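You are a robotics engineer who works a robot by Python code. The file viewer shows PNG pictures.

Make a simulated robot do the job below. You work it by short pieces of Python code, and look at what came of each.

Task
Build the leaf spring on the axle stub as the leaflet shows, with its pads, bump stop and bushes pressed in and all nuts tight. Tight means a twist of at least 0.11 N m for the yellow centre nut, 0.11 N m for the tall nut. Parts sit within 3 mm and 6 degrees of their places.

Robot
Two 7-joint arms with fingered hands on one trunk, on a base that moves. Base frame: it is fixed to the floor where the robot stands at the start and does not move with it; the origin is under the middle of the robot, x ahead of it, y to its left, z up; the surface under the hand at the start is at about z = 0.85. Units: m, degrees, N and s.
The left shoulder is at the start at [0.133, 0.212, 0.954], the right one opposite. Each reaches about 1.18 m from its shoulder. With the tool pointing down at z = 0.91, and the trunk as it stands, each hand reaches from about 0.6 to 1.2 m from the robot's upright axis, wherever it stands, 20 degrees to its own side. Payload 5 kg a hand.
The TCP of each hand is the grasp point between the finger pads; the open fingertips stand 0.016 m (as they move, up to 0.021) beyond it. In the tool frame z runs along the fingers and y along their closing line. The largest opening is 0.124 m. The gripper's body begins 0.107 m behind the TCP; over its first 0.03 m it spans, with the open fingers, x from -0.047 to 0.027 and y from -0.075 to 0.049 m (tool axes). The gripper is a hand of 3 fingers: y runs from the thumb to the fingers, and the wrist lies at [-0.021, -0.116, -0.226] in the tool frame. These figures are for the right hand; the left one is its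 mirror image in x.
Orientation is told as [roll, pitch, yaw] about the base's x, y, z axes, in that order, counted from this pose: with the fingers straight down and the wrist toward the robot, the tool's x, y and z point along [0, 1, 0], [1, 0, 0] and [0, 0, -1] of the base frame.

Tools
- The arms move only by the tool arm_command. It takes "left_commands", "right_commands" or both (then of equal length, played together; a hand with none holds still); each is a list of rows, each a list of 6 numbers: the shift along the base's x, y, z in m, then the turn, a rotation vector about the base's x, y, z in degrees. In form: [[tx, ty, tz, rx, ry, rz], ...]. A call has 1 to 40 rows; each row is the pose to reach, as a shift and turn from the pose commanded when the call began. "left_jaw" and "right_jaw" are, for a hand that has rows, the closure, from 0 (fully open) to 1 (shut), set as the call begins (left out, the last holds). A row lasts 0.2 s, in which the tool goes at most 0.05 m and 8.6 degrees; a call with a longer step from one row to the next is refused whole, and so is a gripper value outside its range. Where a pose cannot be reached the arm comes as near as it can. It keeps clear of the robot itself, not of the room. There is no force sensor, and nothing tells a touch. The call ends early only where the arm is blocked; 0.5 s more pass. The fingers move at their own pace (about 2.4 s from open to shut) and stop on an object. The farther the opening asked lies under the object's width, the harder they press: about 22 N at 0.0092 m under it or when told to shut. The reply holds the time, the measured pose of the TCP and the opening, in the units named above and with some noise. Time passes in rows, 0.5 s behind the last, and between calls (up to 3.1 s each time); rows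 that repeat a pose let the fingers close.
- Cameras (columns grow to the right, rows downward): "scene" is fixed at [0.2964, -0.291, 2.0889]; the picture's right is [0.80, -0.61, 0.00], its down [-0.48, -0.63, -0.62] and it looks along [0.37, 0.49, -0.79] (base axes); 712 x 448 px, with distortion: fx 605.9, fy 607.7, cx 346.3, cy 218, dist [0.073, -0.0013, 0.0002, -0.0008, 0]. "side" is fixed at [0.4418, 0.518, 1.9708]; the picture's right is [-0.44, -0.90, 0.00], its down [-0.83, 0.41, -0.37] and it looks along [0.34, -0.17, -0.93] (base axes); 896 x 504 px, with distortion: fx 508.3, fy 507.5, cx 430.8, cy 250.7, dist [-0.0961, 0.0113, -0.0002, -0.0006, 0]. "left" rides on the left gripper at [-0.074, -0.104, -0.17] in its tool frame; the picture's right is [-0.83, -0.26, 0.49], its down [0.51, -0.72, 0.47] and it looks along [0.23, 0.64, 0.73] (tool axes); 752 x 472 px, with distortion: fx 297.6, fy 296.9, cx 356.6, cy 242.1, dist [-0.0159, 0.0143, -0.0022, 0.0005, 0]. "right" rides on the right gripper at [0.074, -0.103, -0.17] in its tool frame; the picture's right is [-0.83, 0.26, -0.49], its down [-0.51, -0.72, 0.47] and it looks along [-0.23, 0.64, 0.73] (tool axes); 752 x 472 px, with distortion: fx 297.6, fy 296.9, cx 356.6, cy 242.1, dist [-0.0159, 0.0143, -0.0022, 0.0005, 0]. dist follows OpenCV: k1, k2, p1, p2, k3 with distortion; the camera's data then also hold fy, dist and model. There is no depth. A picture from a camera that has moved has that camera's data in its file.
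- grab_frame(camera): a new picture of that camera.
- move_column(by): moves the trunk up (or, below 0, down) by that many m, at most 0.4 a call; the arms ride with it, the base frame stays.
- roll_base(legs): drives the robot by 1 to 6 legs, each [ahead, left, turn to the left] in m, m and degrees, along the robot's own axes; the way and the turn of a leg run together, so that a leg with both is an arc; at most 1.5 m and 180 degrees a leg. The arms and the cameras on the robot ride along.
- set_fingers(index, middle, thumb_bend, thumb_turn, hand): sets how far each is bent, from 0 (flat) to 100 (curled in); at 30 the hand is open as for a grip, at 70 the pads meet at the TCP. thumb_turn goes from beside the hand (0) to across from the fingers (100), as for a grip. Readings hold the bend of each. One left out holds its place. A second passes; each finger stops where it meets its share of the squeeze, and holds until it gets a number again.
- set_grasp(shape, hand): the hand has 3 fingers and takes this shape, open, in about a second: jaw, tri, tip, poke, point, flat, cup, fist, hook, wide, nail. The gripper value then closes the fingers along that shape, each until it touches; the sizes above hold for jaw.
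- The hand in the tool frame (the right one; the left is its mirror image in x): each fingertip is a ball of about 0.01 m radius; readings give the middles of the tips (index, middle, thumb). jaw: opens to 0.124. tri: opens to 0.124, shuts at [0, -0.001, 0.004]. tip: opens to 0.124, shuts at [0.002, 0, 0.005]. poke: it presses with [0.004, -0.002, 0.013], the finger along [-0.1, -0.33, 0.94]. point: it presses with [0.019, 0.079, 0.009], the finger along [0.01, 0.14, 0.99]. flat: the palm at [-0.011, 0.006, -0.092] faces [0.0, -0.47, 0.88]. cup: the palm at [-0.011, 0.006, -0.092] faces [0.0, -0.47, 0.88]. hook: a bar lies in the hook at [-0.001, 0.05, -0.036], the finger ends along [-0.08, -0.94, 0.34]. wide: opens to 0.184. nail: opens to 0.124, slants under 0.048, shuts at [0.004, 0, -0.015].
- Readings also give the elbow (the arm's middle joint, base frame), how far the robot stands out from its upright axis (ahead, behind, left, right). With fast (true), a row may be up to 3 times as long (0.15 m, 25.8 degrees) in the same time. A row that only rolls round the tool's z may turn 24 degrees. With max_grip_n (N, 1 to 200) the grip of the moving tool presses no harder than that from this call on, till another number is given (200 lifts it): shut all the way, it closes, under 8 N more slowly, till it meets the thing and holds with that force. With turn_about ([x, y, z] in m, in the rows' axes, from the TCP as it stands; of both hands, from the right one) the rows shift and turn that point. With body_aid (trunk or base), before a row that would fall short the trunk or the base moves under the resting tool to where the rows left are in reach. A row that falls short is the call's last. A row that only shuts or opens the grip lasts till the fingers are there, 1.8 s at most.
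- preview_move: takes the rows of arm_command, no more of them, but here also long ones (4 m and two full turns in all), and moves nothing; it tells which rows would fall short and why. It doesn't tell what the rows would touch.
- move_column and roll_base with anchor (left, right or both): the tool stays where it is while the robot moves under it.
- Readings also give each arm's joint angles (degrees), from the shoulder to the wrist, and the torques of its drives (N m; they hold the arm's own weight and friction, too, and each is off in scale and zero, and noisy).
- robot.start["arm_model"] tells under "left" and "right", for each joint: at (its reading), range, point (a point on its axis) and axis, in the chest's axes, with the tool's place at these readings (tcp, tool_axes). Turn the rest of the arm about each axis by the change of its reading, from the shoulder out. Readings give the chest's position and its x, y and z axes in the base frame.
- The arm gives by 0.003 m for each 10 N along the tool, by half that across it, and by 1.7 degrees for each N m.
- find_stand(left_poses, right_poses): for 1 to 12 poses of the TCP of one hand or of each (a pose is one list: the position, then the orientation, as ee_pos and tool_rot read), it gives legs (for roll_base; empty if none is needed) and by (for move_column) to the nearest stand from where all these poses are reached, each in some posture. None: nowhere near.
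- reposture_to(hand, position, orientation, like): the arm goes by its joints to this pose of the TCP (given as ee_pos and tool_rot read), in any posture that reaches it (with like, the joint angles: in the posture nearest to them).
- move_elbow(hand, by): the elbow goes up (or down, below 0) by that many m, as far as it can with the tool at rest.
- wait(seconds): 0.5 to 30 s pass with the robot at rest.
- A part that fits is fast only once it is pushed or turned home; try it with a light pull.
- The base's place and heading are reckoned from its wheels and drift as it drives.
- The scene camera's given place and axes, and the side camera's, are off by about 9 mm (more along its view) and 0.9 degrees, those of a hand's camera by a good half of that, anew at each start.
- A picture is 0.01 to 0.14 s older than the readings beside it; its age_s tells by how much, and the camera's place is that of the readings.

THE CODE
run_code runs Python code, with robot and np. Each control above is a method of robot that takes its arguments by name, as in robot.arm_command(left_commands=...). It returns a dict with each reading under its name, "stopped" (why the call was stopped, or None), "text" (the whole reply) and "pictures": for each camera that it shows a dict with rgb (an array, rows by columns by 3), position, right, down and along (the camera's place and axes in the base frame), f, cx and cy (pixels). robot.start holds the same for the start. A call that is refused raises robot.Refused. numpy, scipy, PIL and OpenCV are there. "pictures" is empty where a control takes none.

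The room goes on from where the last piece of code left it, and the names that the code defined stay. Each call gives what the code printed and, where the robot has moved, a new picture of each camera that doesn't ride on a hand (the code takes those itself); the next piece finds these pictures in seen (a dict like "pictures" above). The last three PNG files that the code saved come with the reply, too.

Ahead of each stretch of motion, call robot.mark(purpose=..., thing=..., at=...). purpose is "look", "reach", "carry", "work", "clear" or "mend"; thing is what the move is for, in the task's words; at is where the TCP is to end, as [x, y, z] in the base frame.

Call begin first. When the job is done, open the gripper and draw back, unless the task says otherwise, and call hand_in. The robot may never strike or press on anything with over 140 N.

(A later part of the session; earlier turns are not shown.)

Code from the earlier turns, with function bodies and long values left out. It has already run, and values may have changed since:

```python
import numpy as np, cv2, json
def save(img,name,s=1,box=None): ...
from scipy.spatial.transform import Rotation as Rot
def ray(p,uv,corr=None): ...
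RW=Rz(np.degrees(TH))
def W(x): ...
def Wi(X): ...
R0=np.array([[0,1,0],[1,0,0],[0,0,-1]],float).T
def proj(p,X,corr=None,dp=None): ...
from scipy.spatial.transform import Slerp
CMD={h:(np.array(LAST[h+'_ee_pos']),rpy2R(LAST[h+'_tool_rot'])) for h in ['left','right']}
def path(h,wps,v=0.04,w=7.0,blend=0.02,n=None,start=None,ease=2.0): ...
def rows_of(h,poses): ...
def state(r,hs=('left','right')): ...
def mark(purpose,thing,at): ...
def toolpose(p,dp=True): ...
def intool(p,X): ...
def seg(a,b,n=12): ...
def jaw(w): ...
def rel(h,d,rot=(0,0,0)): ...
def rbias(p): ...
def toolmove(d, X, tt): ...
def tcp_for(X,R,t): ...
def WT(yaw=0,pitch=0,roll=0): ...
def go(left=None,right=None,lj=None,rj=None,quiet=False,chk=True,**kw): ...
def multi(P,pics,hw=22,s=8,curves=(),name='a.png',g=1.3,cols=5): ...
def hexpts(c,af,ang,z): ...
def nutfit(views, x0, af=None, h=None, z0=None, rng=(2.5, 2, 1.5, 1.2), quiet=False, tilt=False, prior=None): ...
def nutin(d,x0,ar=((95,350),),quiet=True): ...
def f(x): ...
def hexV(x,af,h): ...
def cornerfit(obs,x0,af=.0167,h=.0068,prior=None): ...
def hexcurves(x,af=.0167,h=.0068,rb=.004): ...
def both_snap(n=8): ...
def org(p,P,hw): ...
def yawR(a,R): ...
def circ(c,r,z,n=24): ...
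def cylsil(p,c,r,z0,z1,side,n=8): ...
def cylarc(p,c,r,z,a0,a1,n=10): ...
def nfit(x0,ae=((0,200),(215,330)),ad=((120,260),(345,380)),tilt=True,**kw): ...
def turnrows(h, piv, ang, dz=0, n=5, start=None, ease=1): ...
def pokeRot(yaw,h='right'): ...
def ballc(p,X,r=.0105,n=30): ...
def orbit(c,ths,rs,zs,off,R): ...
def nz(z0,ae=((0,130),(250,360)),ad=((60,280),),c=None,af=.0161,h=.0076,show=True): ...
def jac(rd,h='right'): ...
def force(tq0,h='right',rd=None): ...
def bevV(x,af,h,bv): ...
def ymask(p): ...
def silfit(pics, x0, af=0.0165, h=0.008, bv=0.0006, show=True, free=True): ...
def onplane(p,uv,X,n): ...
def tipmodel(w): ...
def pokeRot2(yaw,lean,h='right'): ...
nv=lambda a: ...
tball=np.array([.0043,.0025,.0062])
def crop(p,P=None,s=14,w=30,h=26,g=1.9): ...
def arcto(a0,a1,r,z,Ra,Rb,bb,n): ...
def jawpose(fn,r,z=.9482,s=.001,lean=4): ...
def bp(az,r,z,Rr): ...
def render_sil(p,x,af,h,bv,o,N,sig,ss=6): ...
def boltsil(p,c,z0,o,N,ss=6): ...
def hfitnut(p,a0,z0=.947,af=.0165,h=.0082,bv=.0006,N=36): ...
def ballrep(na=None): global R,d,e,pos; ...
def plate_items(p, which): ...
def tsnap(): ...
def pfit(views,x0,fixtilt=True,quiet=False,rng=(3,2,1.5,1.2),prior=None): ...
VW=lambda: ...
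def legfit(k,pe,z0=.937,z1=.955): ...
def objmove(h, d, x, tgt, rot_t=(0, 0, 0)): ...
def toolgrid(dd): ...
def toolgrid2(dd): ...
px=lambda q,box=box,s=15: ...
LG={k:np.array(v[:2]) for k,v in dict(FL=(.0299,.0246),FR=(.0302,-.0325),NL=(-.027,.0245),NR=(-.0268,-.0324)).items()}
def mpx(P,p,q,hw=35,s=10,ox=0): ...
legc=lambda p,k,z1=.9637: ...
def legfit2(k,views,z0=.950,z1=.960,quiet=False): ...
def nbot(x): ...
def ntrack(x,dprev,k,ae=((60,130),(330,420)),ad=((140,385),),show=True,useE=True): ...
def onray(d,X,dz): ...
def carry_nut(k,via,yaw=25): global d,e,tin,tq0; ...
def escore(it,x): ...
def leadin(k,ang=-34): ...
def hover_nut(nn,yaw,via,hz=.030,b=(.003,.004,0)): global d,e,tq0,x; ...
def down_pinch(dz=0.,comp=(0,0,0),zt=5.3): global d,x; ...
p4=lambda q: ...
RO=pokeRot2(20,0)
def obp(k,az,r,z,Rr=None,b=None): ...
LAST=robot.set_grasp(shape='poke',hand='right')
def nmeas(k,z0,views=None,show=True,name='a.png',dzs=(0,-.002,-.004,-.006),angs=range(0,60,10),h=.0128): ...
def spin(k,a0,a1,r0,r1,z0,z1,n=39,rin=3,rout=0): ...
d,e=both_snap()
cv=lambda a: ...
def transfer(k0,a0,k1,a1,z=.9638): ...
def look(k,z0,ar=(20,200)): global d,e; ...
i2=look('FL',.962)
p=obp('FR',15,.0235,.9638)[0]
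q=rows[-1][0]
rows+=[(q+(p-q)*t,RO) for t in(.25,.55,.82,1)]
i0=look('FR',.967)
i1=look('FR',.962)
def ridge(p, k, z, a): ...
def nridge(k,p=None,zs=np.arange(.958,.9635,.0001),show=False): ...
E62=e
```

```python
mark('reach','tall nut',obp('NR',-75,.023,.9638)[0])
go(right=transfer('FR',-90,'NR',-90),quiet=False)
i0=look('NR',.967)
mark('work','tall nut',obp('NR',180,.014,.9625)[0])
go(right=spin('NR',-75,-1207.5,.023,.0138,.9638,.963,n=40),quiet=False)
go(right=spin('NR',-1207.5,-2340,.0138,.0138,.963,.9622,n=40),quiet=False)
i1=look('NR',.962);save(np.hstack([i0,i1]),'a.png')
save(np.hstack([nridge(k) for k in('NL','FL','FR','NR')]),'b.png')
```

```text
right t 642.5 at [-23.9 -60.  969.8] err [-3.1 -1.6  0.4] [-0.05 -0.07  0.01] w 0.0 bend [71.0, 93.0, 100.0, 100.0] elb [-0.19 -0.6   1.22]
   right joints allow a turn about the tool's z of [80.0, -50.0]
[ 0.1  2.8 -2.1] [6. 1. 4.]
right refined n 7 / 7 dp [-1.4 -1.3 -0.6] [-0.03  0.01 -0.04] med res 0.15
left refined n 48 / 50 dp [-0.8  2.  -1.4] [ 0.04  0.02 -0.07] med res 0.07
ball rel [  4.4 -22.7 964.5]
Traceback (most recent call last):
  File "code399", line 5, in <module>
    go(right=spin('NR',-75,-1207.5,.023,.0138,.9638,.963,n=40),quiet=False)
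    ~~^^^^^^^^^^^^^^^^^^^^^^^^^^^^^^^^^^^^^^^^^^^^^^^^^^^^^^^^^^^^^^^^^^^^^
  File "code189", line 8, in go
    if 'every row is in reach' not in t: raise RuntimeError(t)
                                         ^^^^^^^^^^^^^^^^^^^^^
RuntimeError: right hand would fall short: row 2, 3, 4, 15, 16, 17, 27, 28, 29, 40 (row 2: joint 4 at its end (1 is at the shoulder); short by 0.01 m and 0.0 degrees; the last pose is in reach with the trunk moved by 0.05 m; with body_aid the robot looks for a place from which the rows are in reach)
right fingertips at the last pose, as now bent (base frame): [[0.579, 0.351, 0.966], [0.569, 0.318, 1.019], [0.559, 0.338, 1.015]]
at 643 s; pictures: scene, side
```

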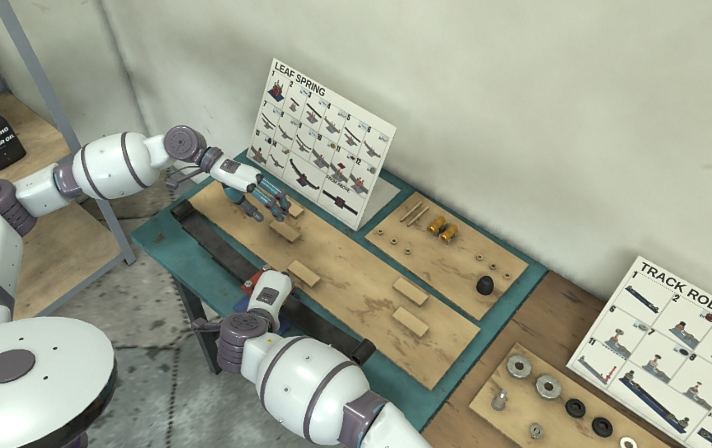

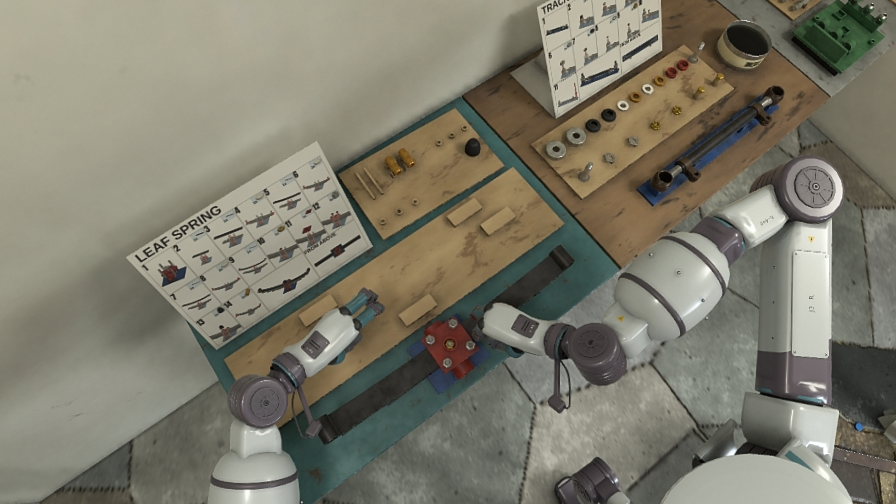

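```python
def spin2(k,a0,a1,r0,r1,z0,z1,y0,y1,n=40,rin=3):
    t=np.arange(1,n+1)/n;ths=a0+(a1-a0)*t;f=np.minimum(1,np.arange(1,n+1)/rin)
    return [(W(obp(k,a,r0+(r1-r0)*g,z,pokeRot2(y0+(y1-y0)*min(1,g*1.5),0))[0]),pokeRot2(y0+(y1-y0)*min(1,g*1.5),0)) for a,g,z in zip(ths,f,z0+(z1-z0)*t)]
rows=spin2('NR',-75,-1207.5,.023,.0138,.9638,.963,20,4)
print(robot.preview_move(right_commands=rows_of('right',rows))['text'][:200])
mark('work','tall nut',obp('NR',180,.014,.9625)[0])
go(right=rows,quiet=False);RO=pokeRot2(4,0)
go(right=spin('NR',-1207.5,-2340,.0138,.0138,.963,.9622,n=40),quiet=False)
i1=look('NR',.962);save(np.hstack([i0,i1]),'a.png')
save(np.hstack([nridge(k) for k in('NL','FL','FR','NR')]),'b.png')
```

```text
right hand would fall short: row 1, 2, 3, 15, 16, 27, 28, 29, 40 (row 1: joint 4 at its end (1 is at the shoulder); short by 0.007 m and 4.0 degrees; the last pose is in reach with the trunk moved by 
Traceback (most recent call last):
  File "code400", line 7, in <module>
    go(right=rows,quiet=False);RO=pokeRot2(4,0)
    ~~^^^^^^^^^^^^^^^^^^^^^^^^
  File "code189", line 8, in go
    if 'every row is in reach' not in t: raise RuntimeError(t)
                                         ^^^^^^^^^^^^^^^^^^^^^
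RuntimeError: right hand would fall short: row 1, 2, 3, 15, 16, 27, 28, 29, 40 (row 1: joint 4 at its end (1 is at the shoulder); short by 0.007 m and 4.0 degrees; the last pose is in reach with the trunk moved by 0.05 m; with body_aid the robot looks for a place from which the rows are in reach)
right fingertips at the last pose, as now bent (base frame): [[0.579, 0.352, 0.966], [0.56, 0.322, 1.019], [0.557, 0.345, 1.015]]
at 643 s; pictures: scene, side
```

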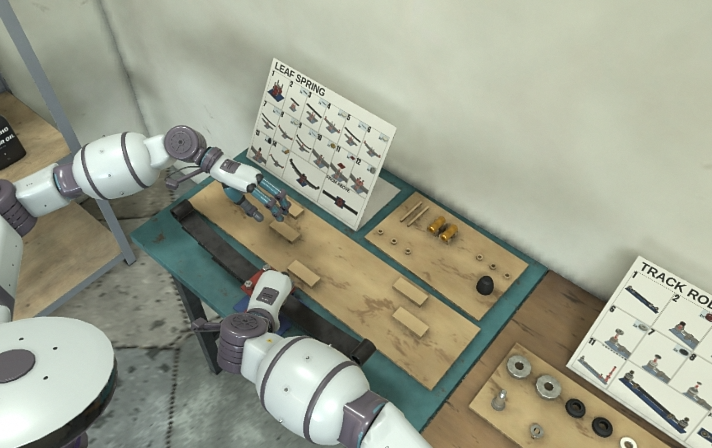

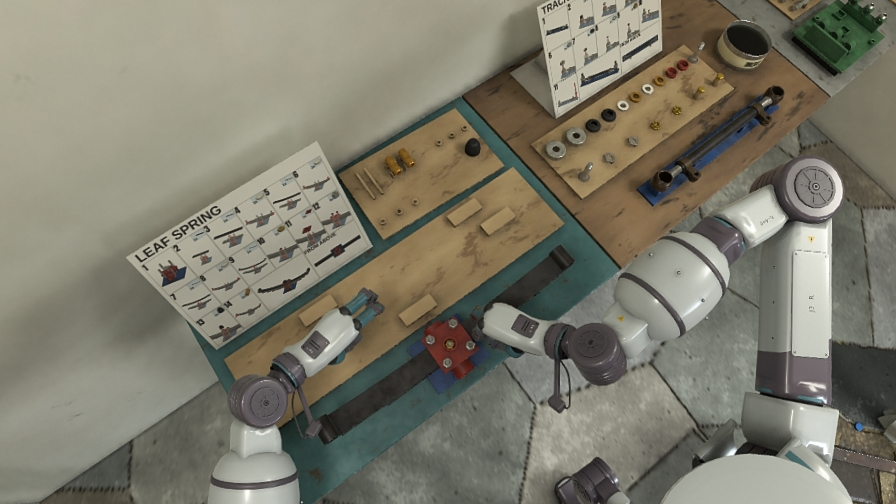

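```python
def spin3(k,a0,a1,r0,r1,z0,z1,R0_,R1_,n=40,rin=3,nr=2):
    t=np.arange(1,n+1)/n;ths=a0+(a1-a0)*t;f=np.minimum(1,np.arange(1,n+1)/rin);sl=Slerp([0,1],Rot.from_matrix([R0_,R1_]))
    o=[]
    for i,(a,g,z) in enumerate(zip(ths,f,z0+(z1-z0)*t)):
        Rr=sl(min(1,(i+1)/nr)).as_matrix();o.append((W(obp(k,a,r0+(r1-r0)*g,z,Rr)[0]),Rr))
    return o
for yw,ln in[(20,-4),(20,-6),(20,-8),(28,-4),(34,0),(34,-4),(12,-6)]:
    rows=spin3('NR',-75,-1207.5,.023,.0138,.9638,.963,RO,pokeRot2(yw,ln))
    print(yw,ln,robot.preview_move(right_commands=rows_of('right',rows))['text'][:130].replace('\n',' | '))
print(LAST['right_joint angles'] if 'right_joint angles' in LAST else [k for k in LAST if 'joint' in k]);print([j['range'] for j in robot.start['arm_model']['right']['joints']] if 'joints' in robot.start['arm_model']['right'] else robot.start['arm_model']['right'].keys())
```

```text
20 -4 every row is in reach | right fingertips at the last pose, as now bent (base frame): [[0.579, 0.351, 0.966], [0.572, 0.32, 1.021], [
20 -6 every row is in reach | right fingertips at the last pose, as now bent (base frame): [[0.579, 0.351, 0.966], [0.574, 0.321, 1.022], 
20 -8 every row is in reach | right fingertips at the last pose, as now bent (base frame): [[0.579, 0.351, 0.966], [0.576, 0.322, 1.023], 
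28 -4 every row is in reach | right fingertips at the last pose, as now bent (base frame): [[0.579, 0.351, 0.966], [0.577, 0.319, 1.021], 
34 0 every row is in reach | right fingertips at the last pose, as now bent (base frame): [[0.579, 0.351, 0.966], [0.577, 0.316, 1.019], 
34 -4 every row is in reach | right fingertips at the last pose, as now bent (base frame): [[0.579, 0.351, 0.966], [0.58, 0.318, 1.021], [
12 -6 every row is in reach | right fingertips at the last pose, as now bent (base frame): [[0.579, 0.351, 0.966], [0.57, 0.322, 1.022], [
[145.9, 46.3, -106.1, 143.1, 39.7, -67.1, 96.0]
dict_keys(['at', 'range', 'point', 'axis', 'slides', 'tcp', 'tool_axes'])
at 643 s; pictures: scene, side
```

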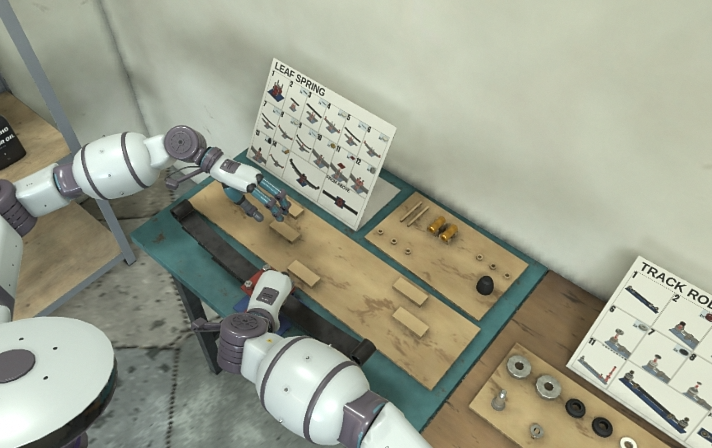

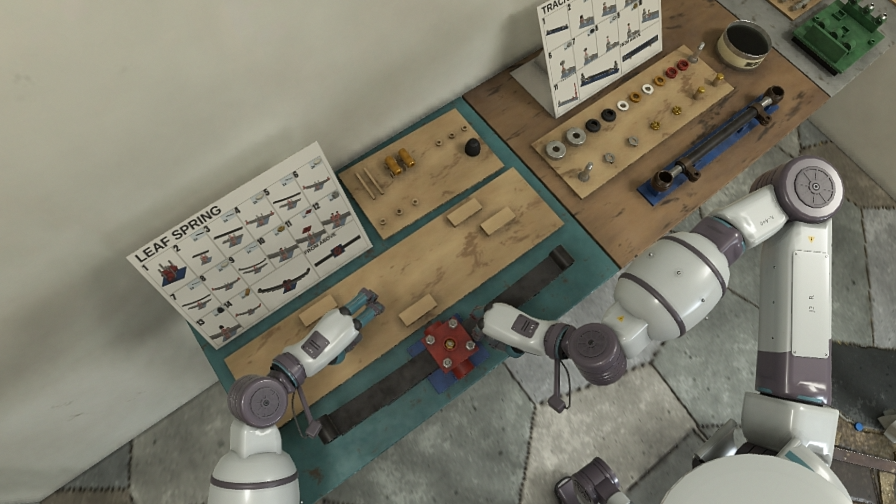

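```python
R1=pokeRot2(34,0)
rows=spin3('NR',-75,-1207.5,.023,.0138,.964,.9632,RO,R1)
mark('work','tall nut',obp('NR',180,.014,.9625)[0])
go(right=rows,quiet=False);RO=R1
go(right=spin('NR',-1207.5,-2340,.0138,.0138,.9632,.9624,n=40),quiet=False)
i1=look('NR',.962);save(np.hstack([i0,i1]),'a.png')
save(np.hstack([nridge(k) for k in('NL','FL','FR','NR')]),'b.png')
```

```text
right t 651.0 at [-35.8 -51.8 966.9] err [-2.3 -4.  -1.9] [0.03 0.19 0.08] w 0.0 bend [72.0, 93.0, 100.0, 100.0] elb [-0.21 -0.62  1.22]
   right joints allow a turn about the tool's z of [100.0, -40.0]
right t 659.5 at [-32.7 -54.8 968.5] err [  6.2 -18.    0.5] [-0.46 -0.46 -1.79] w 0.0 bend [69.0, 93.0, 100.0, 100.0] elb [-0.21 -0.62  1.22]
   right joints allow a turn about the tool's z of [100.0, -40.0]
[-24.9  38.   -5.2] [4. 3. 4.]
right refined n 12 / 12 dp [-1.5 -1.2 -0.8] [-0.15 -0.03  0.07] med res 0.18
left refined n 49 / 51 dp [ 0.1  1.6 -0.6] [0.04 0.08 0.02] med res 0.07
ball rel [ -5.3 -16.2 963.4]
NL ridge z 960.8 ang 46.5 score 2
FL ridge z 960.8 ang 4.5 score 2
FR ridge z 960.8 ang 6.0 score 1
NR ridge z 960.7 ang 45.0 score 2
at 659 s; pictures: scene, side, a.png, b.png
```

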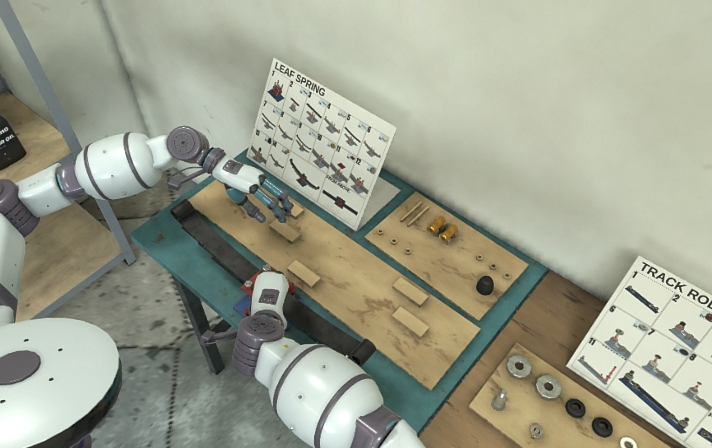

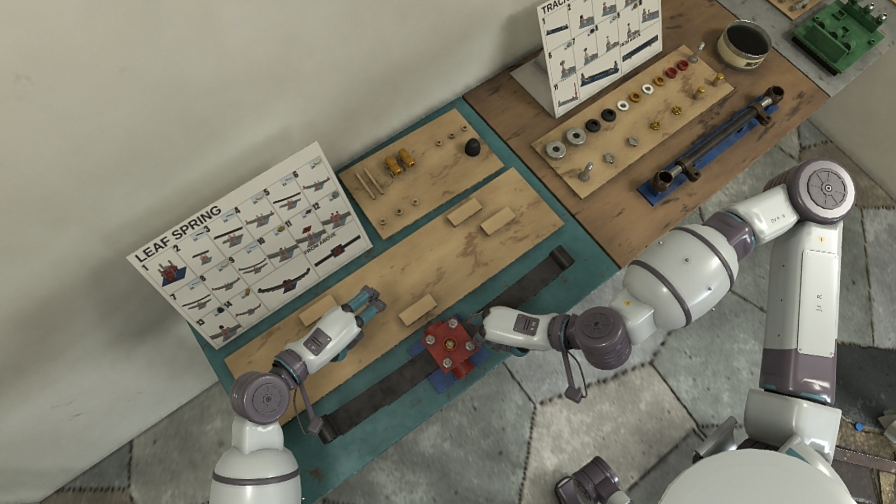

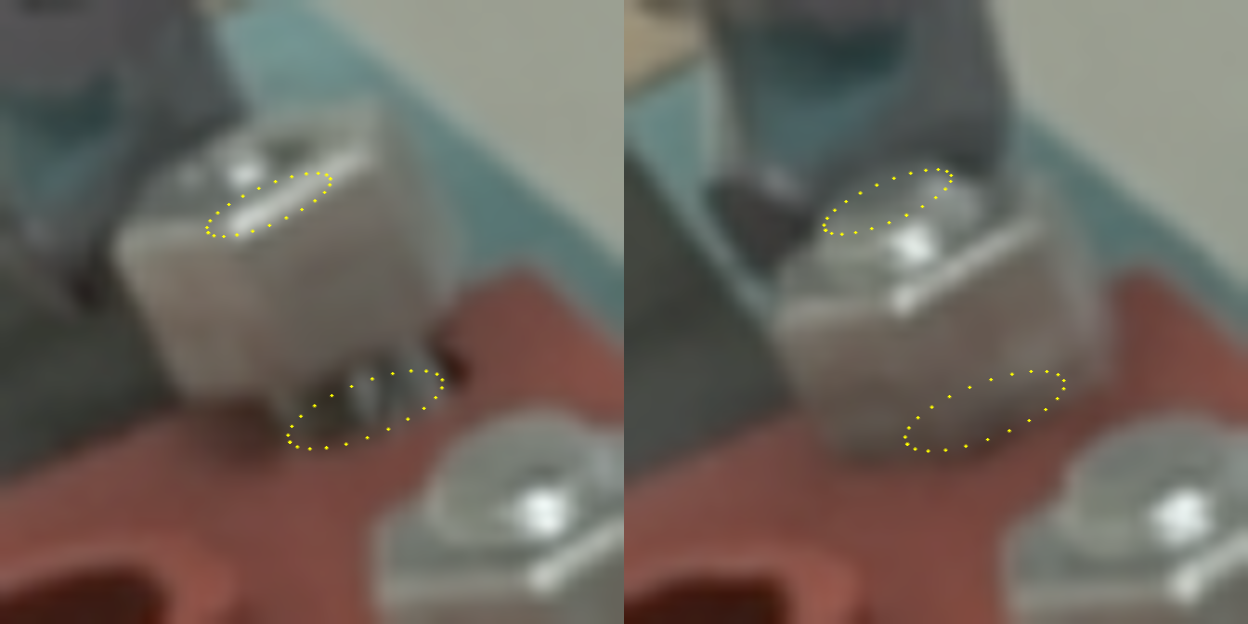

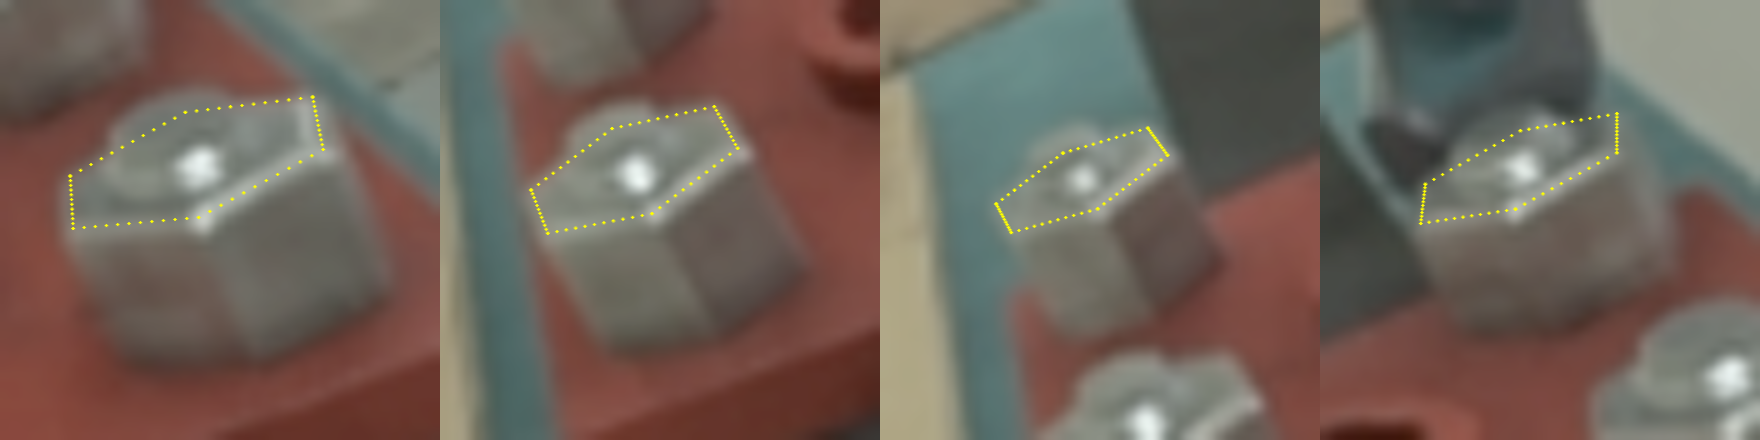

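```python
E63,D63=e,d
mark('mend','tall nut',obp('NR',-112,.026,.9645)[0])
go(right=path('right',[obp('NR',-112,.0175,.9635),obp('NR',-112,.026,.9645)],n=6,ease=1,blend=0),quiet=False)
i2=look('NR',.962);print(rbias(d)[0]);
save(np.hstack([nridge(k) for k in('NL','FL','FR','NR')]),'b.png')
print({k:LAST[k] for k in LAST if 'base' in k or 'chest' in k});print({k:E62['rd'][k] for k in LAST if 'base' in k or 'chest' in k});print({k:E63['rd'][k] for k in LAST if 'base' in k or 'chest' in k})
```

```text
right t 661.2 at [-37.5 -62.8 970.8] err [-2.6 -1.9  0.7] [-0.11  0.22  0.04] w 0.0 bend [71.0, 93.0, 100.0, 100.0] elb [-0.22 -0.63  1.22]
   right joints allow a turn about the tool's z of [10.0, -30.0]
[ 0.6  5.6 -4.5] [ 4. -0.  4.]
right refined n 13 / 13 dp [-1.3 -1.  -0.2] [-0.11 -0.03  0.11] med res 0.19
left refined n 45 / 46 dp [ 0.6  1.6 -1.3] [0.03 0.09 0.02] med res 0.11
ball rel [-10.4 -24.5 965.9]
[-0.0039 -0.0032  0.0001]
NL ridge z 960.8 ang 49.5 score 2
FL ridge z 960.7 ang 7.5 score 2
FR ridge z 960.7 ang 12.0 score 1
NR ridge z 960.6 ang 25.5 score 3
{'chest position': [0.0856, 0.2433, 1.1196], 'chest axes': [[0.8053, 0.1492, -0.5738], [-0.1823, 0.9832, -0.0002], [0.5641, 0.1048, 0.819]]}
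{'chest position': [0.0866, 0.2421, 1.1201], 'chest axes': [[0.8048, 0.1492, -0.5745], [-0.182, 0.9833, 0.0004], [0.565, 0.1043, 0.8185]]}
{'chest position': [0.09, 0.2389, 1.1179], 'chest axes': [[0.8026, 0.1497, -0.5775], [-0.181, 0.9835, 0.0034], [0.5685, 0.1018, 0.8164]]}
at 661 s; pictures: scene, side, b.png
```

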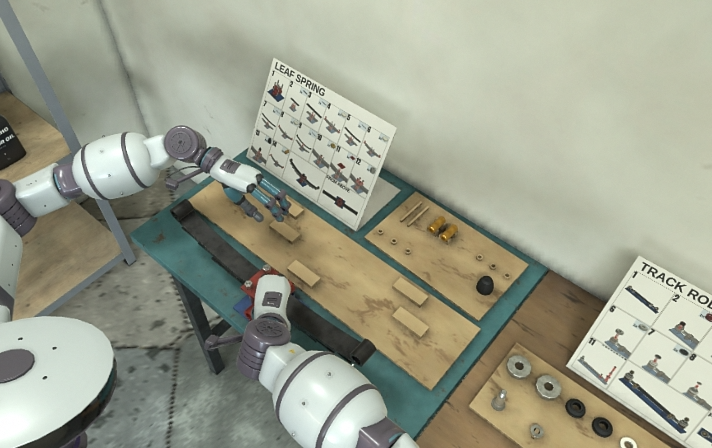

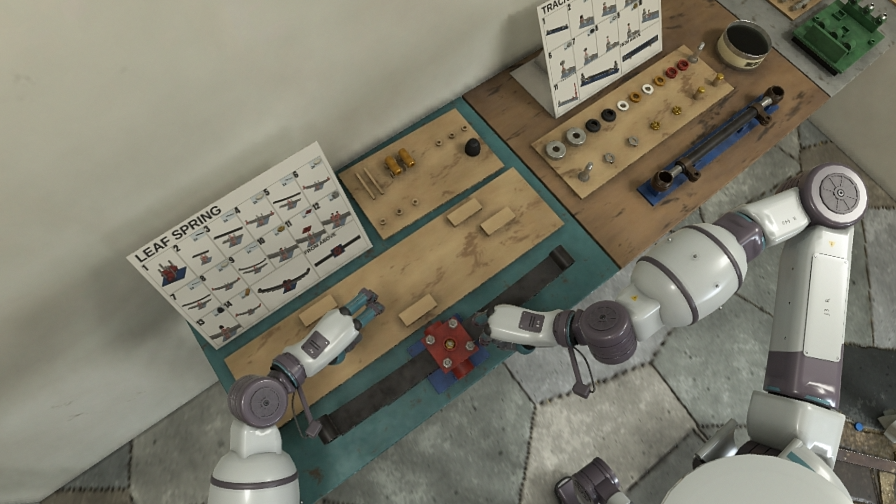

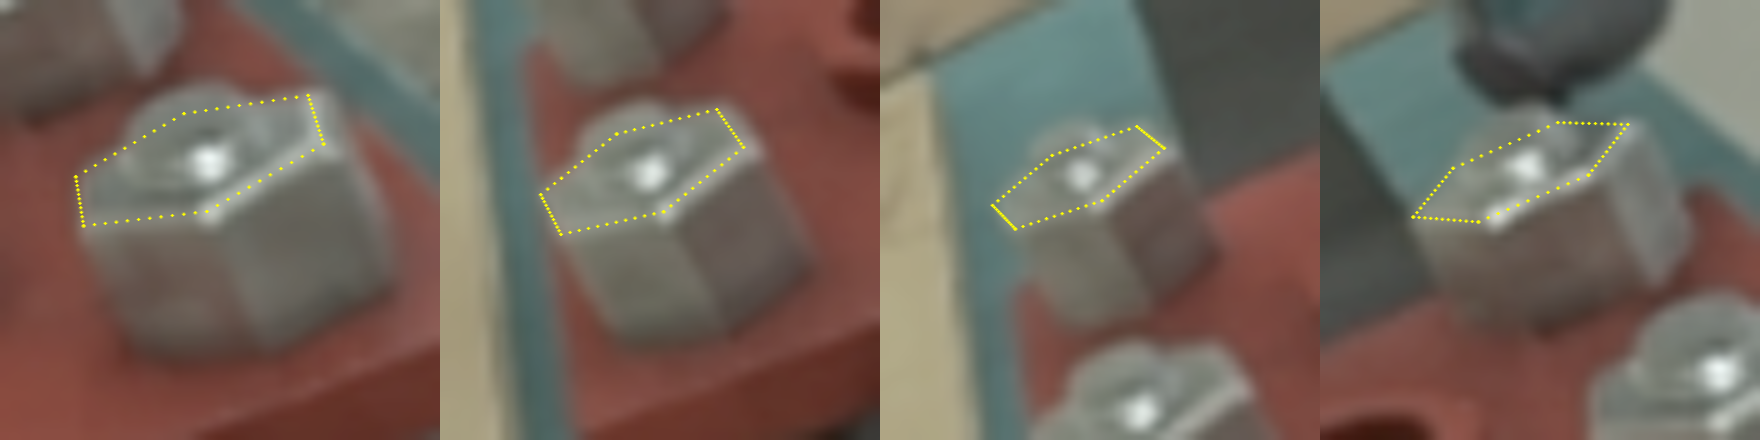

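```python
E64=e
mark('clear','tall nut',Wi(CMD['right'][0])+[.01,.015,.04])
go(right=path('right',[(Wi(CMD['right'][0])+[0,0,.018],),(Wi(CMD['right'][0])+[.008,.02,.04],WT(42,-9))],v=.02,w=6,blend=.01),quiet=False)
LAST=robot.set_grasp(shape='tip',hand='right');state(LAST,['right'])
TIN=np.array([.001,-.0005,.0065]);ZN=.9605
def pinchpose(k,yaw,dz=0,b=(-.0025,-.0025,-.0008),pitch=-3,t=None):
    Rr=WT(yaw,pitch);return (tcp_for(np.r_[LG[k],ZN+dz],Rr,TIN if t is None else t)-np.array(b),Rr)
mark('reach','tall nut',pinchpose('NL',100)[0])
go(right=path('right',[pinchpose('NL',92,.036),pinchpose('NL',100,.022),pinchpose('NL',100,.008)],v=.02,w=7,blend=.015),rj=jaw(.027),quiet=False)
tq0=np.array(LAST['right_joint torques'])
d,e=both_snap();print(rbias(d)[0],np.round(intool(d,W(np.r_[LG['NL'],ZN]))*1000,1),LAST['right_joint angles'])
multi(np.r_[LG['NL'],.96],[e,d],hw=60,s=6,g=1.7,name='a.png',curves=hexcurves(np.r_[LG['NL'],ZN,47.5,0,0],.0164,.013,.0045)[:1]);
```

```text
right t 662.8 at [ -30.4  -42.5 1009.7] err [-3.5 -1.6 -0.4] [ 0.21  0.06 -0.03] w 0.0 bend [71.0, 93.0, 100.0, 100.0] elb [-0.2  -0.59  1.26]
   right joints allow a turn about the tool's z of [120.0, -220.0]
right t 663.7 at [ -30.1  -42.6 1009.7] err [-3.2 -1.8 -0.4] [ 0.35  0.05 -0.01] w 0.1137 bend [34.0, 93.0, 33.0, 98.0] elb [-0.2  -0.59  1.26]
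right t 666.6 at [-26.5  24.4 975.5] err [-2.9 -2.3 -0.3] [-0.12  0.08  0.05] w 0.0267 bend [60.0, 93.0, 61.0, 100.0] elb [-0.12 -0.52  1.18]
   right joints allow a turn about the tool's z of [200.0, -160.0]
right refined n 11 / 13 dp [-0.3 -2.3 -2.4] [-0.16  0.02  0.03] med res 0.28
left refined n 40 / 41 dp [ 0.4  1.7 -1.3] [0.04 0.05 0.02] med res 0.1
[-0.0029 -0.0059 -0.0019] [-0.   2.5 13.6] [135.3, 35.3, -91.8, 111.9, 117.7, -54.7, -29.2]
at 667 s; pictures: scene, side, a.png
```

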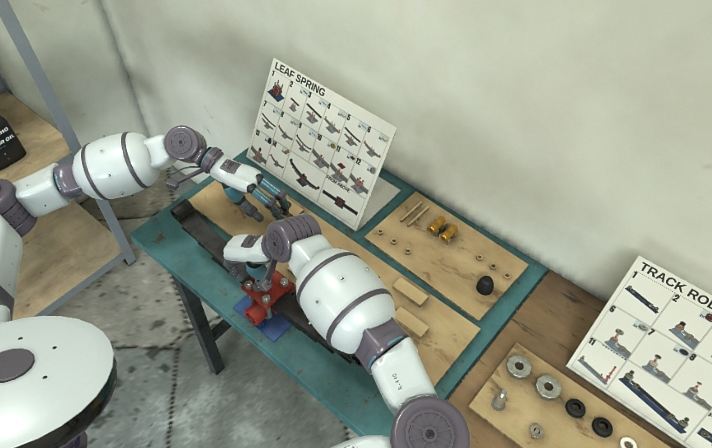

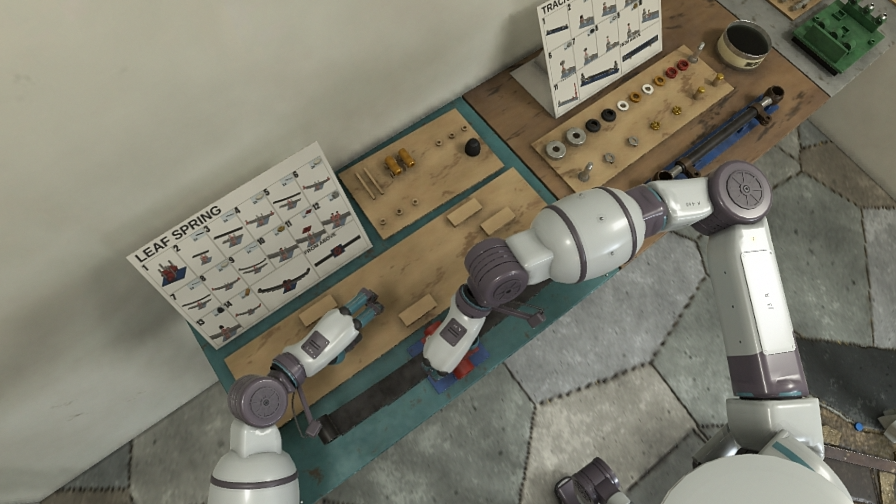

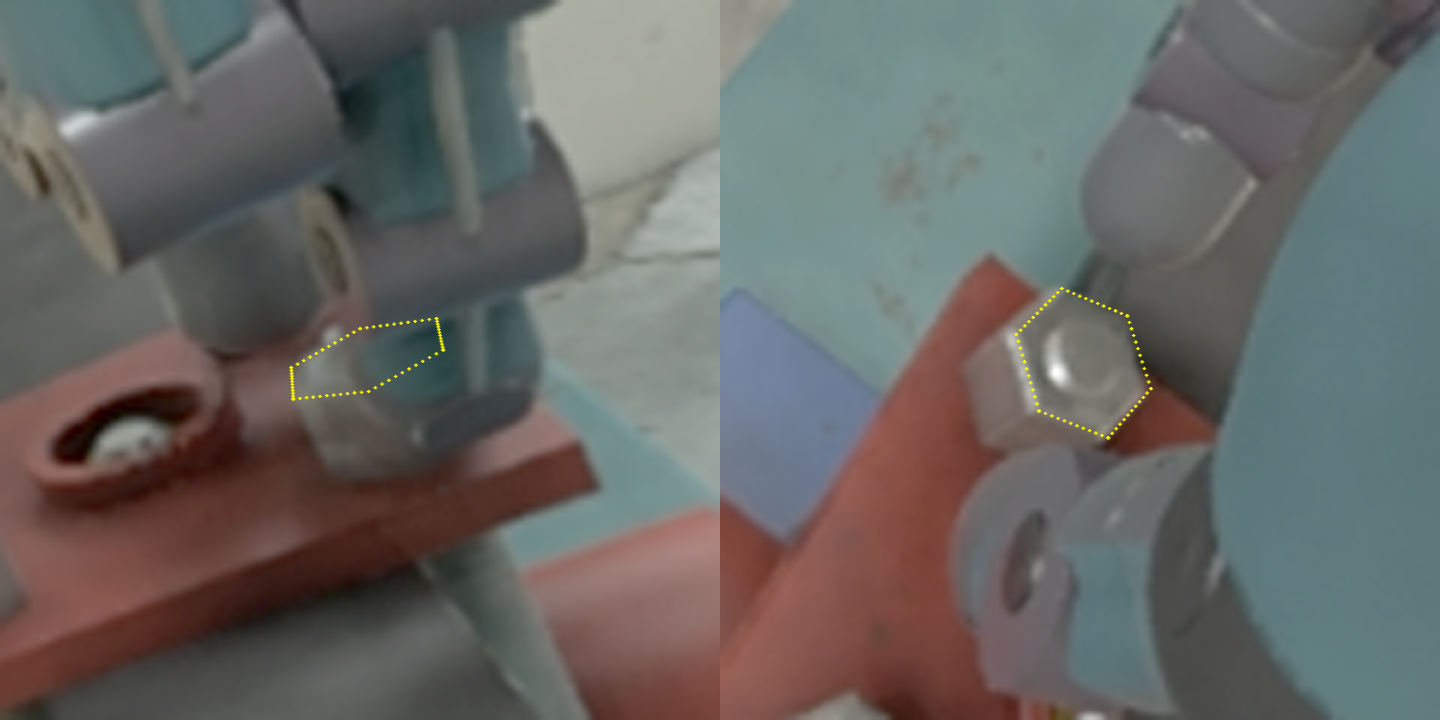

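```python
def nown(k,a0,ar=((120,380),),show=True,p=None,name='a.png',tries=(0,)):
    p=p or d;best=[]
    for da in tries:
        x,its=nutfit([(p,*ar)],np.r_[LG[k],ZN,a0+da,.0164,.0132],af=.0164,h=.0132,z0=ZN-.0132,rng=(2.5,2,1.5,1.2),quiet=True);best.append((escore(its,x),x))
    x=max(best,key=lambda a:a[0])[1];t=intool(p,W(x[:3]))*1000
    yw=np.degrees(Rot.from_matrix(RW.T@toolpose(p)[1]@R0.T).as_euler('xyz'))[2]
    print(k,'off',np.round((x[:2]-LG[k])*1000,1),'ang',round(x[3],1),'yaw',round(yw,1),'in tool',np.round(t,1))
    im=multi(x[:3]-[0,0,.005],[p],hw=36,s=9,g=1.6,curves=hexcurves(np.r_[x[:4],0,0],.0164,.0132,.0045)[:2],name=name if show else None)
    return x,im
x,im0=nown('NL',47.5)
mv=toolmove(d,x[:3],TIN*1000);print(mv)
go(right=path('right',[rel('right',mv)],n=3,ease=1),quiet=False);print(force(tq0))
d,e=both_snap();x,im1=nown('NL',47.5);save(np.hstack([im0,im1]),'a.png')
```

```text
NL off [-0.9 -0.2] ang 47.0 yaw 100.1 in tool [ 0.9  2.5 13.6]
[-0.5092  3.2849 -6.9221]
right t 667.4 at [-26.5  28.1 968.2] err [-2.5 -1.9 -0.7] [-0.03  0.2  -0.05] w 0.0268 bend [60.0, 93.0, 61.0, 100.0] elb [-0.12 -0.51  1.18]
   right joints allow a turn about the tool's z of [200.0, -160.0]
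[ 0.6  1.  -1.1]
right refined n 11 / 13 dp [-0.2 -3.1 -0.4] [-0.08  0.   -0.01] med res 0.23
left refined n 39 / 40 dp [ 0.5  1.6 -1.3] [0.05 0.07 0.03] med res 0.1
NL off [-0.6 -0.2] ang 47.0 yaw 100.0 in tool [ 0.7 -1.2  6.8]
at 667 s; pictures: scene, side, a.png
```

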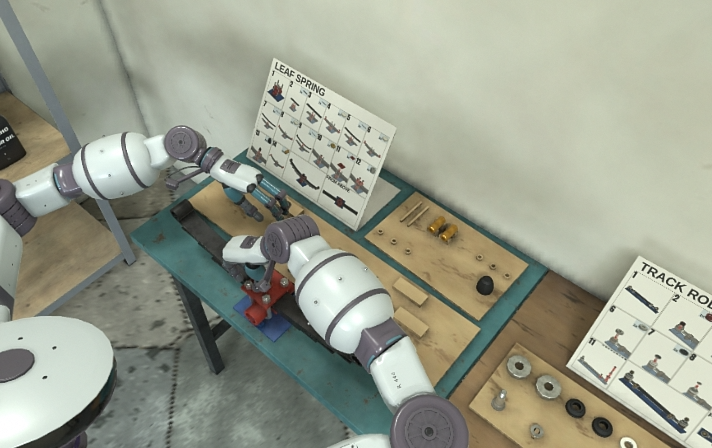

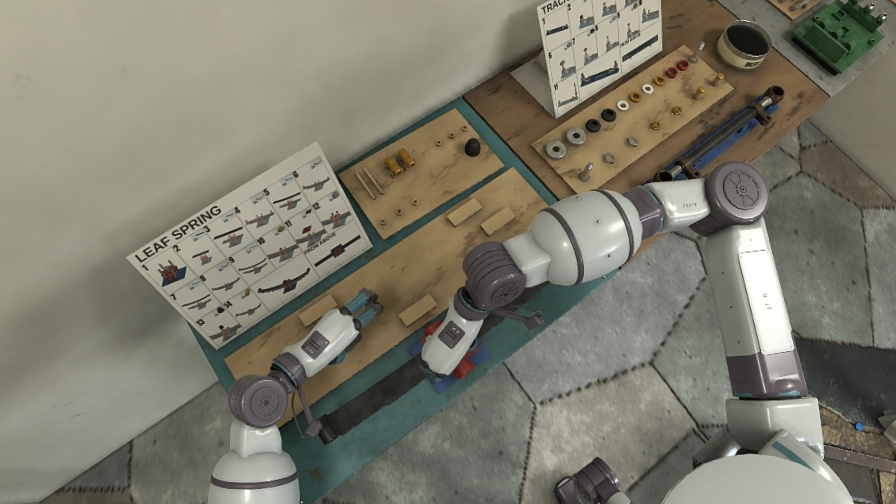

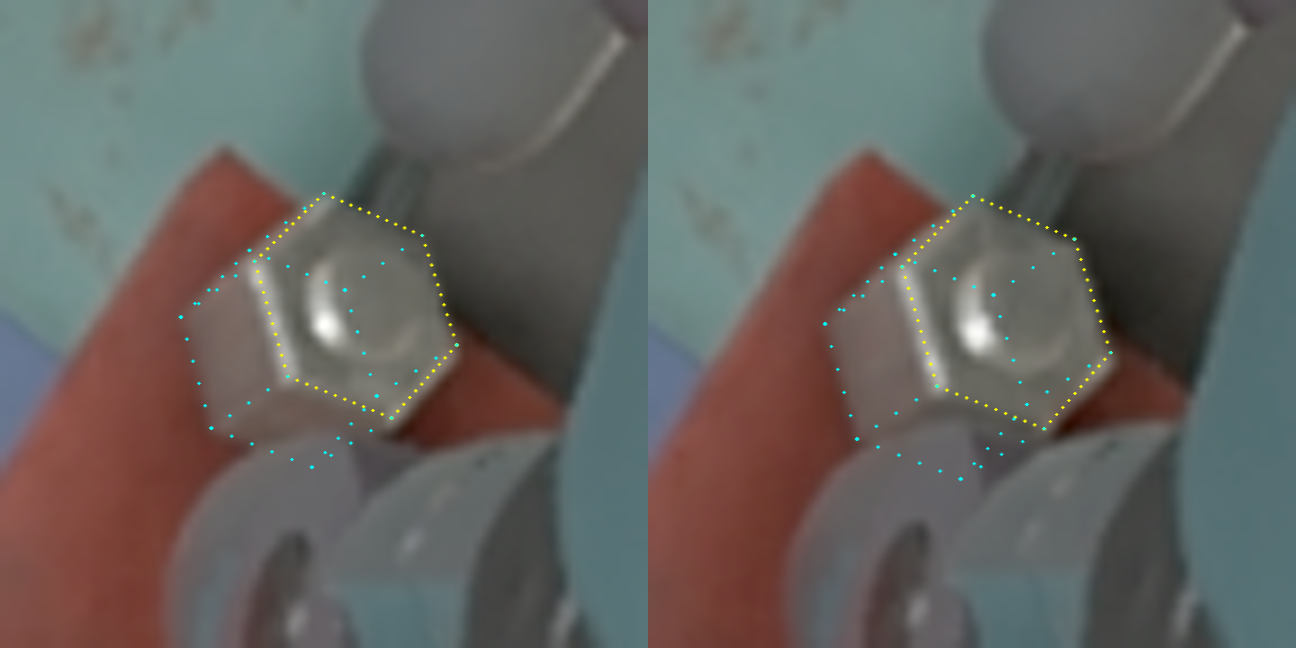

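```python
b=rbias(d)[0];print(b);pv=np.array(x[:2])-b[:2]
mark('work','tall nut',Wi(toolpose(d)[0]))
go(right=path('right',[rel('right',(0,0,-.6))],n=1,ease=1)*5,rj=1.,max_grip_n=200,quiet=False);print(force(tq0),np.round(np.array(LAST['right_fingertips'])*1000).tolist())
d,e=both_snap();x,im0=nown('NL',47.)
def twist(k,ang,a0,dp=(0,0),dz=0,n=None):
    global d,e,x,pv
    pv=pv+np.array(dp)/1000;rows=turnrows('right',pv-np.array(dp)/1000,ang,dz=dz,n=n or max(2,int(np.ceil(abs(ang)/8))))
    rows=[(p+RW@np.r_[np.array(dp)/1000*(i+1)/len(rows),0],R) for i,(p,R) in enumerate(rows)]
    go(right=rows,quiet=False);print(force(tq0),np.round(np.array(LAST['right_fingertips'])*1000).tolist())
    d,e=both_snap();print('bias',np.round(rbias(d)[0]*1000,1));x,im=nown(k,a0,tries=(0,ang/3,2*ang/3,ang));return im
im1=twist('NL',-30,x[3],dp=(0,-.8));save(np.hstack([im0,im1]),'a.png')
```

```text
[-0.003  -0.0054 -0.0015]
right t 669.5 at [-29.2  26.  966. ] err [-5.2 -4.  -2.3] [-0.25  0.26 -0.04] w 0.0064 bend [71.0, 99.0, 66.0, 100.0] elb [-0.12 -0.52  1.18]
   right joints allow a turn about the tool's z of [200.0, -160.0]
[6.1 2.9 1.7] [[9.0, 6.0, 3.0], [-13.0, -4.0, -68.0], [-4.0, -15.0, 2.0]]
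right refined n 4 / 6 dp [-0.9 -3.2 -2.9] [-0.09  0.03 -0.01] med res 0.14
left refined n 50 / 51 dp [-1.   2.6 -0.3] [0.02 0.13 0.02] med res 0.08
NL off [-0.5 -0.5] ang 68.2 yaw 100.0 in tool [-1.9 -0.5  5.5]
right t 670.7 at [-29.3  26.1 966.8] err [-5.6 -2.6 -1.5] [-0.18  0.38  0.06] w 0.0062 bend [71.0, 100.0, 66.0, 100.0] elb [-0.14 -0.53  1.25]
   right joints allow a turn about the tool's z of [160.0, -190.0]
[11.9  3.5 -2.4] [[9.0, 5.0, 4.0], [-13.0, -4.0, -70.0], [-6.0, -14.0, 2.0]]
right refined n 16 / 16 dp [-0.3 -0.8 -1.1] [-0.06 -0.03  0.2 ] med res 0.2
left refined n 26 / 27 dp [-0.5  1.8 -1.6] [0.07 0.03 0.03] med res 0.1
bias [-6.8 -3.6 -2.1]
NL off [-0.1  0.4] ang 51.2 yaw 70.2 in tool [-3.5  0.1  5.7]
at 671 s; pictures: scene, side, a.png
```

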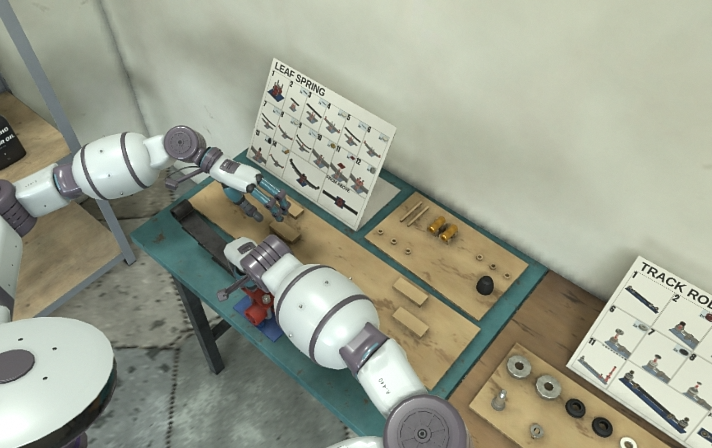

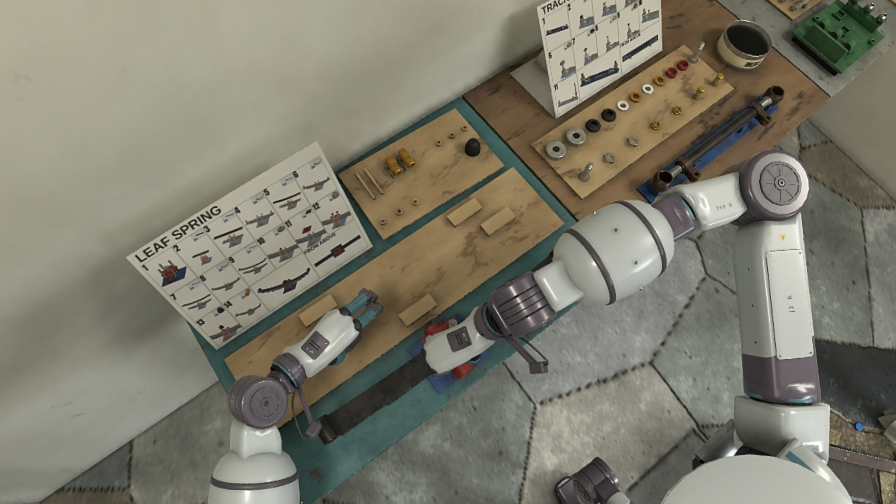

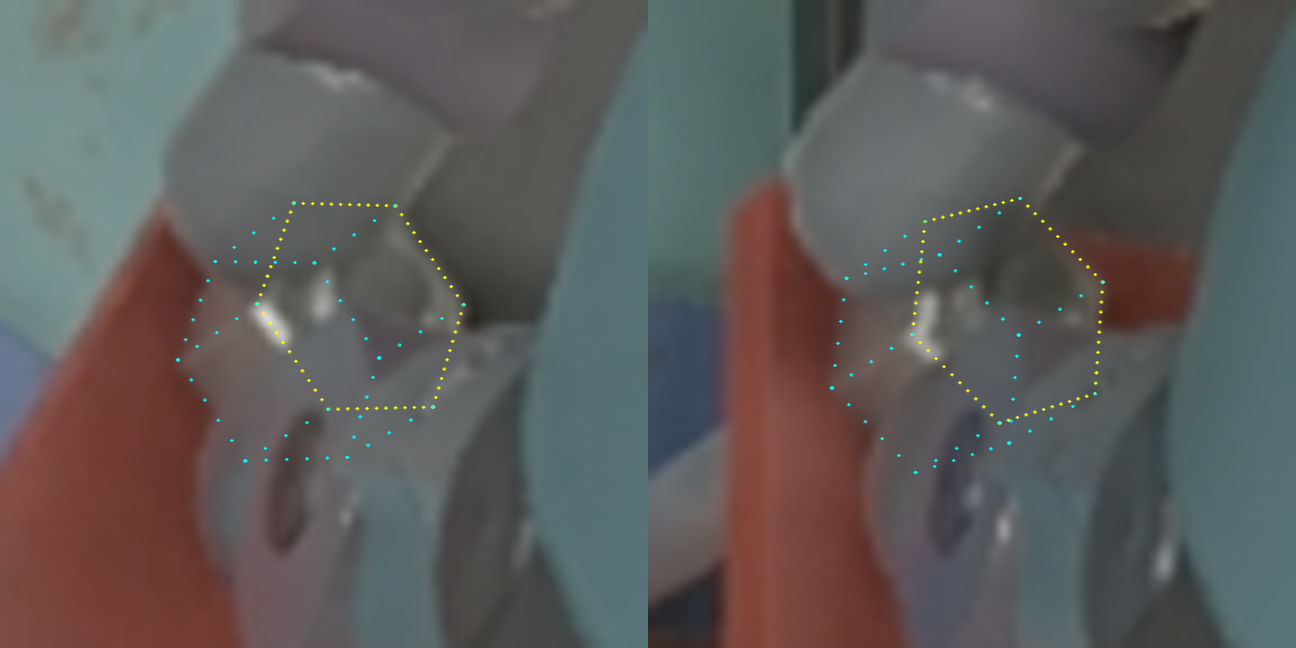

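```python
mark('clear','tall nut',Wi(CMD['right'][0])+[0,0,.035])
go(right=path('right',[rel('right',(0,0,1.5))],n=3,ease=1),rj=jaw(.030),quiet=False)
BJ=np.array([-.003,-.0045,-.0012])
def jp(k,fn,r,z=.9588,s=.002,lean=8,b=None):
    Rr=pokeRot2(fn-171,lean);return (tcp_for(np.r_[LG[k],z]+r*nv(fn)+s*nv(fn-90),Rr,tball)-(BJ if b is None else b),Rr)
d,e=both_snap();x,im0=nown('NL',51,tries=(-10,0,10));print(force(tq0))
for f0 in(291,):
    rows=path('right',[rel('right',(0,0,25)),jp('NL',f0,.023,1.0,lean=0),jp('NL',f0,.023,lean=4),jp('NL',f0,-.008,lean=8)],n=16)+[(W(a),b) for a,b in[jp('NL',f,-.008) for f in np.arange(f0-7,150,-7)]]
    print(robot.preview_move(right_commands=rows_of('right',rows[:40]))['text'][:300])
```

```text
right t 672.6 at [-26.4  24.2 969.1] err [-2.7 -4.6 -0.7] [-0.15  0.16 -0.05] w 0.0307 bend [59.0, 93.0, 61.0, 100.0] elb [-0.14 -0.53  1.25]
   right joints allow a turn about the tool's z of [160.0, -190.0]
right refined n 16 / 16 dp [-0.2 -1.5 -0.7] [-0.09 -0.02  0.1 ] med res 0.15
left refined n 35 / 36 dp [-0.6  2.  -1.2] [ 0.1   0.06 -0.07] med res 0.1
NL off [-0.4  0.1] ang 47.4 yaw 70.1 in tool [ 0.1 -0.2  8.4]
[ 4.6  4.2 -4.8]
every row is in reach
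right fingertips at the last pose, as now bent (base frame): [[0.603, 0.414, 0.971], [0.546, 0.404, 1.011], [0.558, 0.421, 0.948]]
at 673 s; pictures: scene, side, a.png
```

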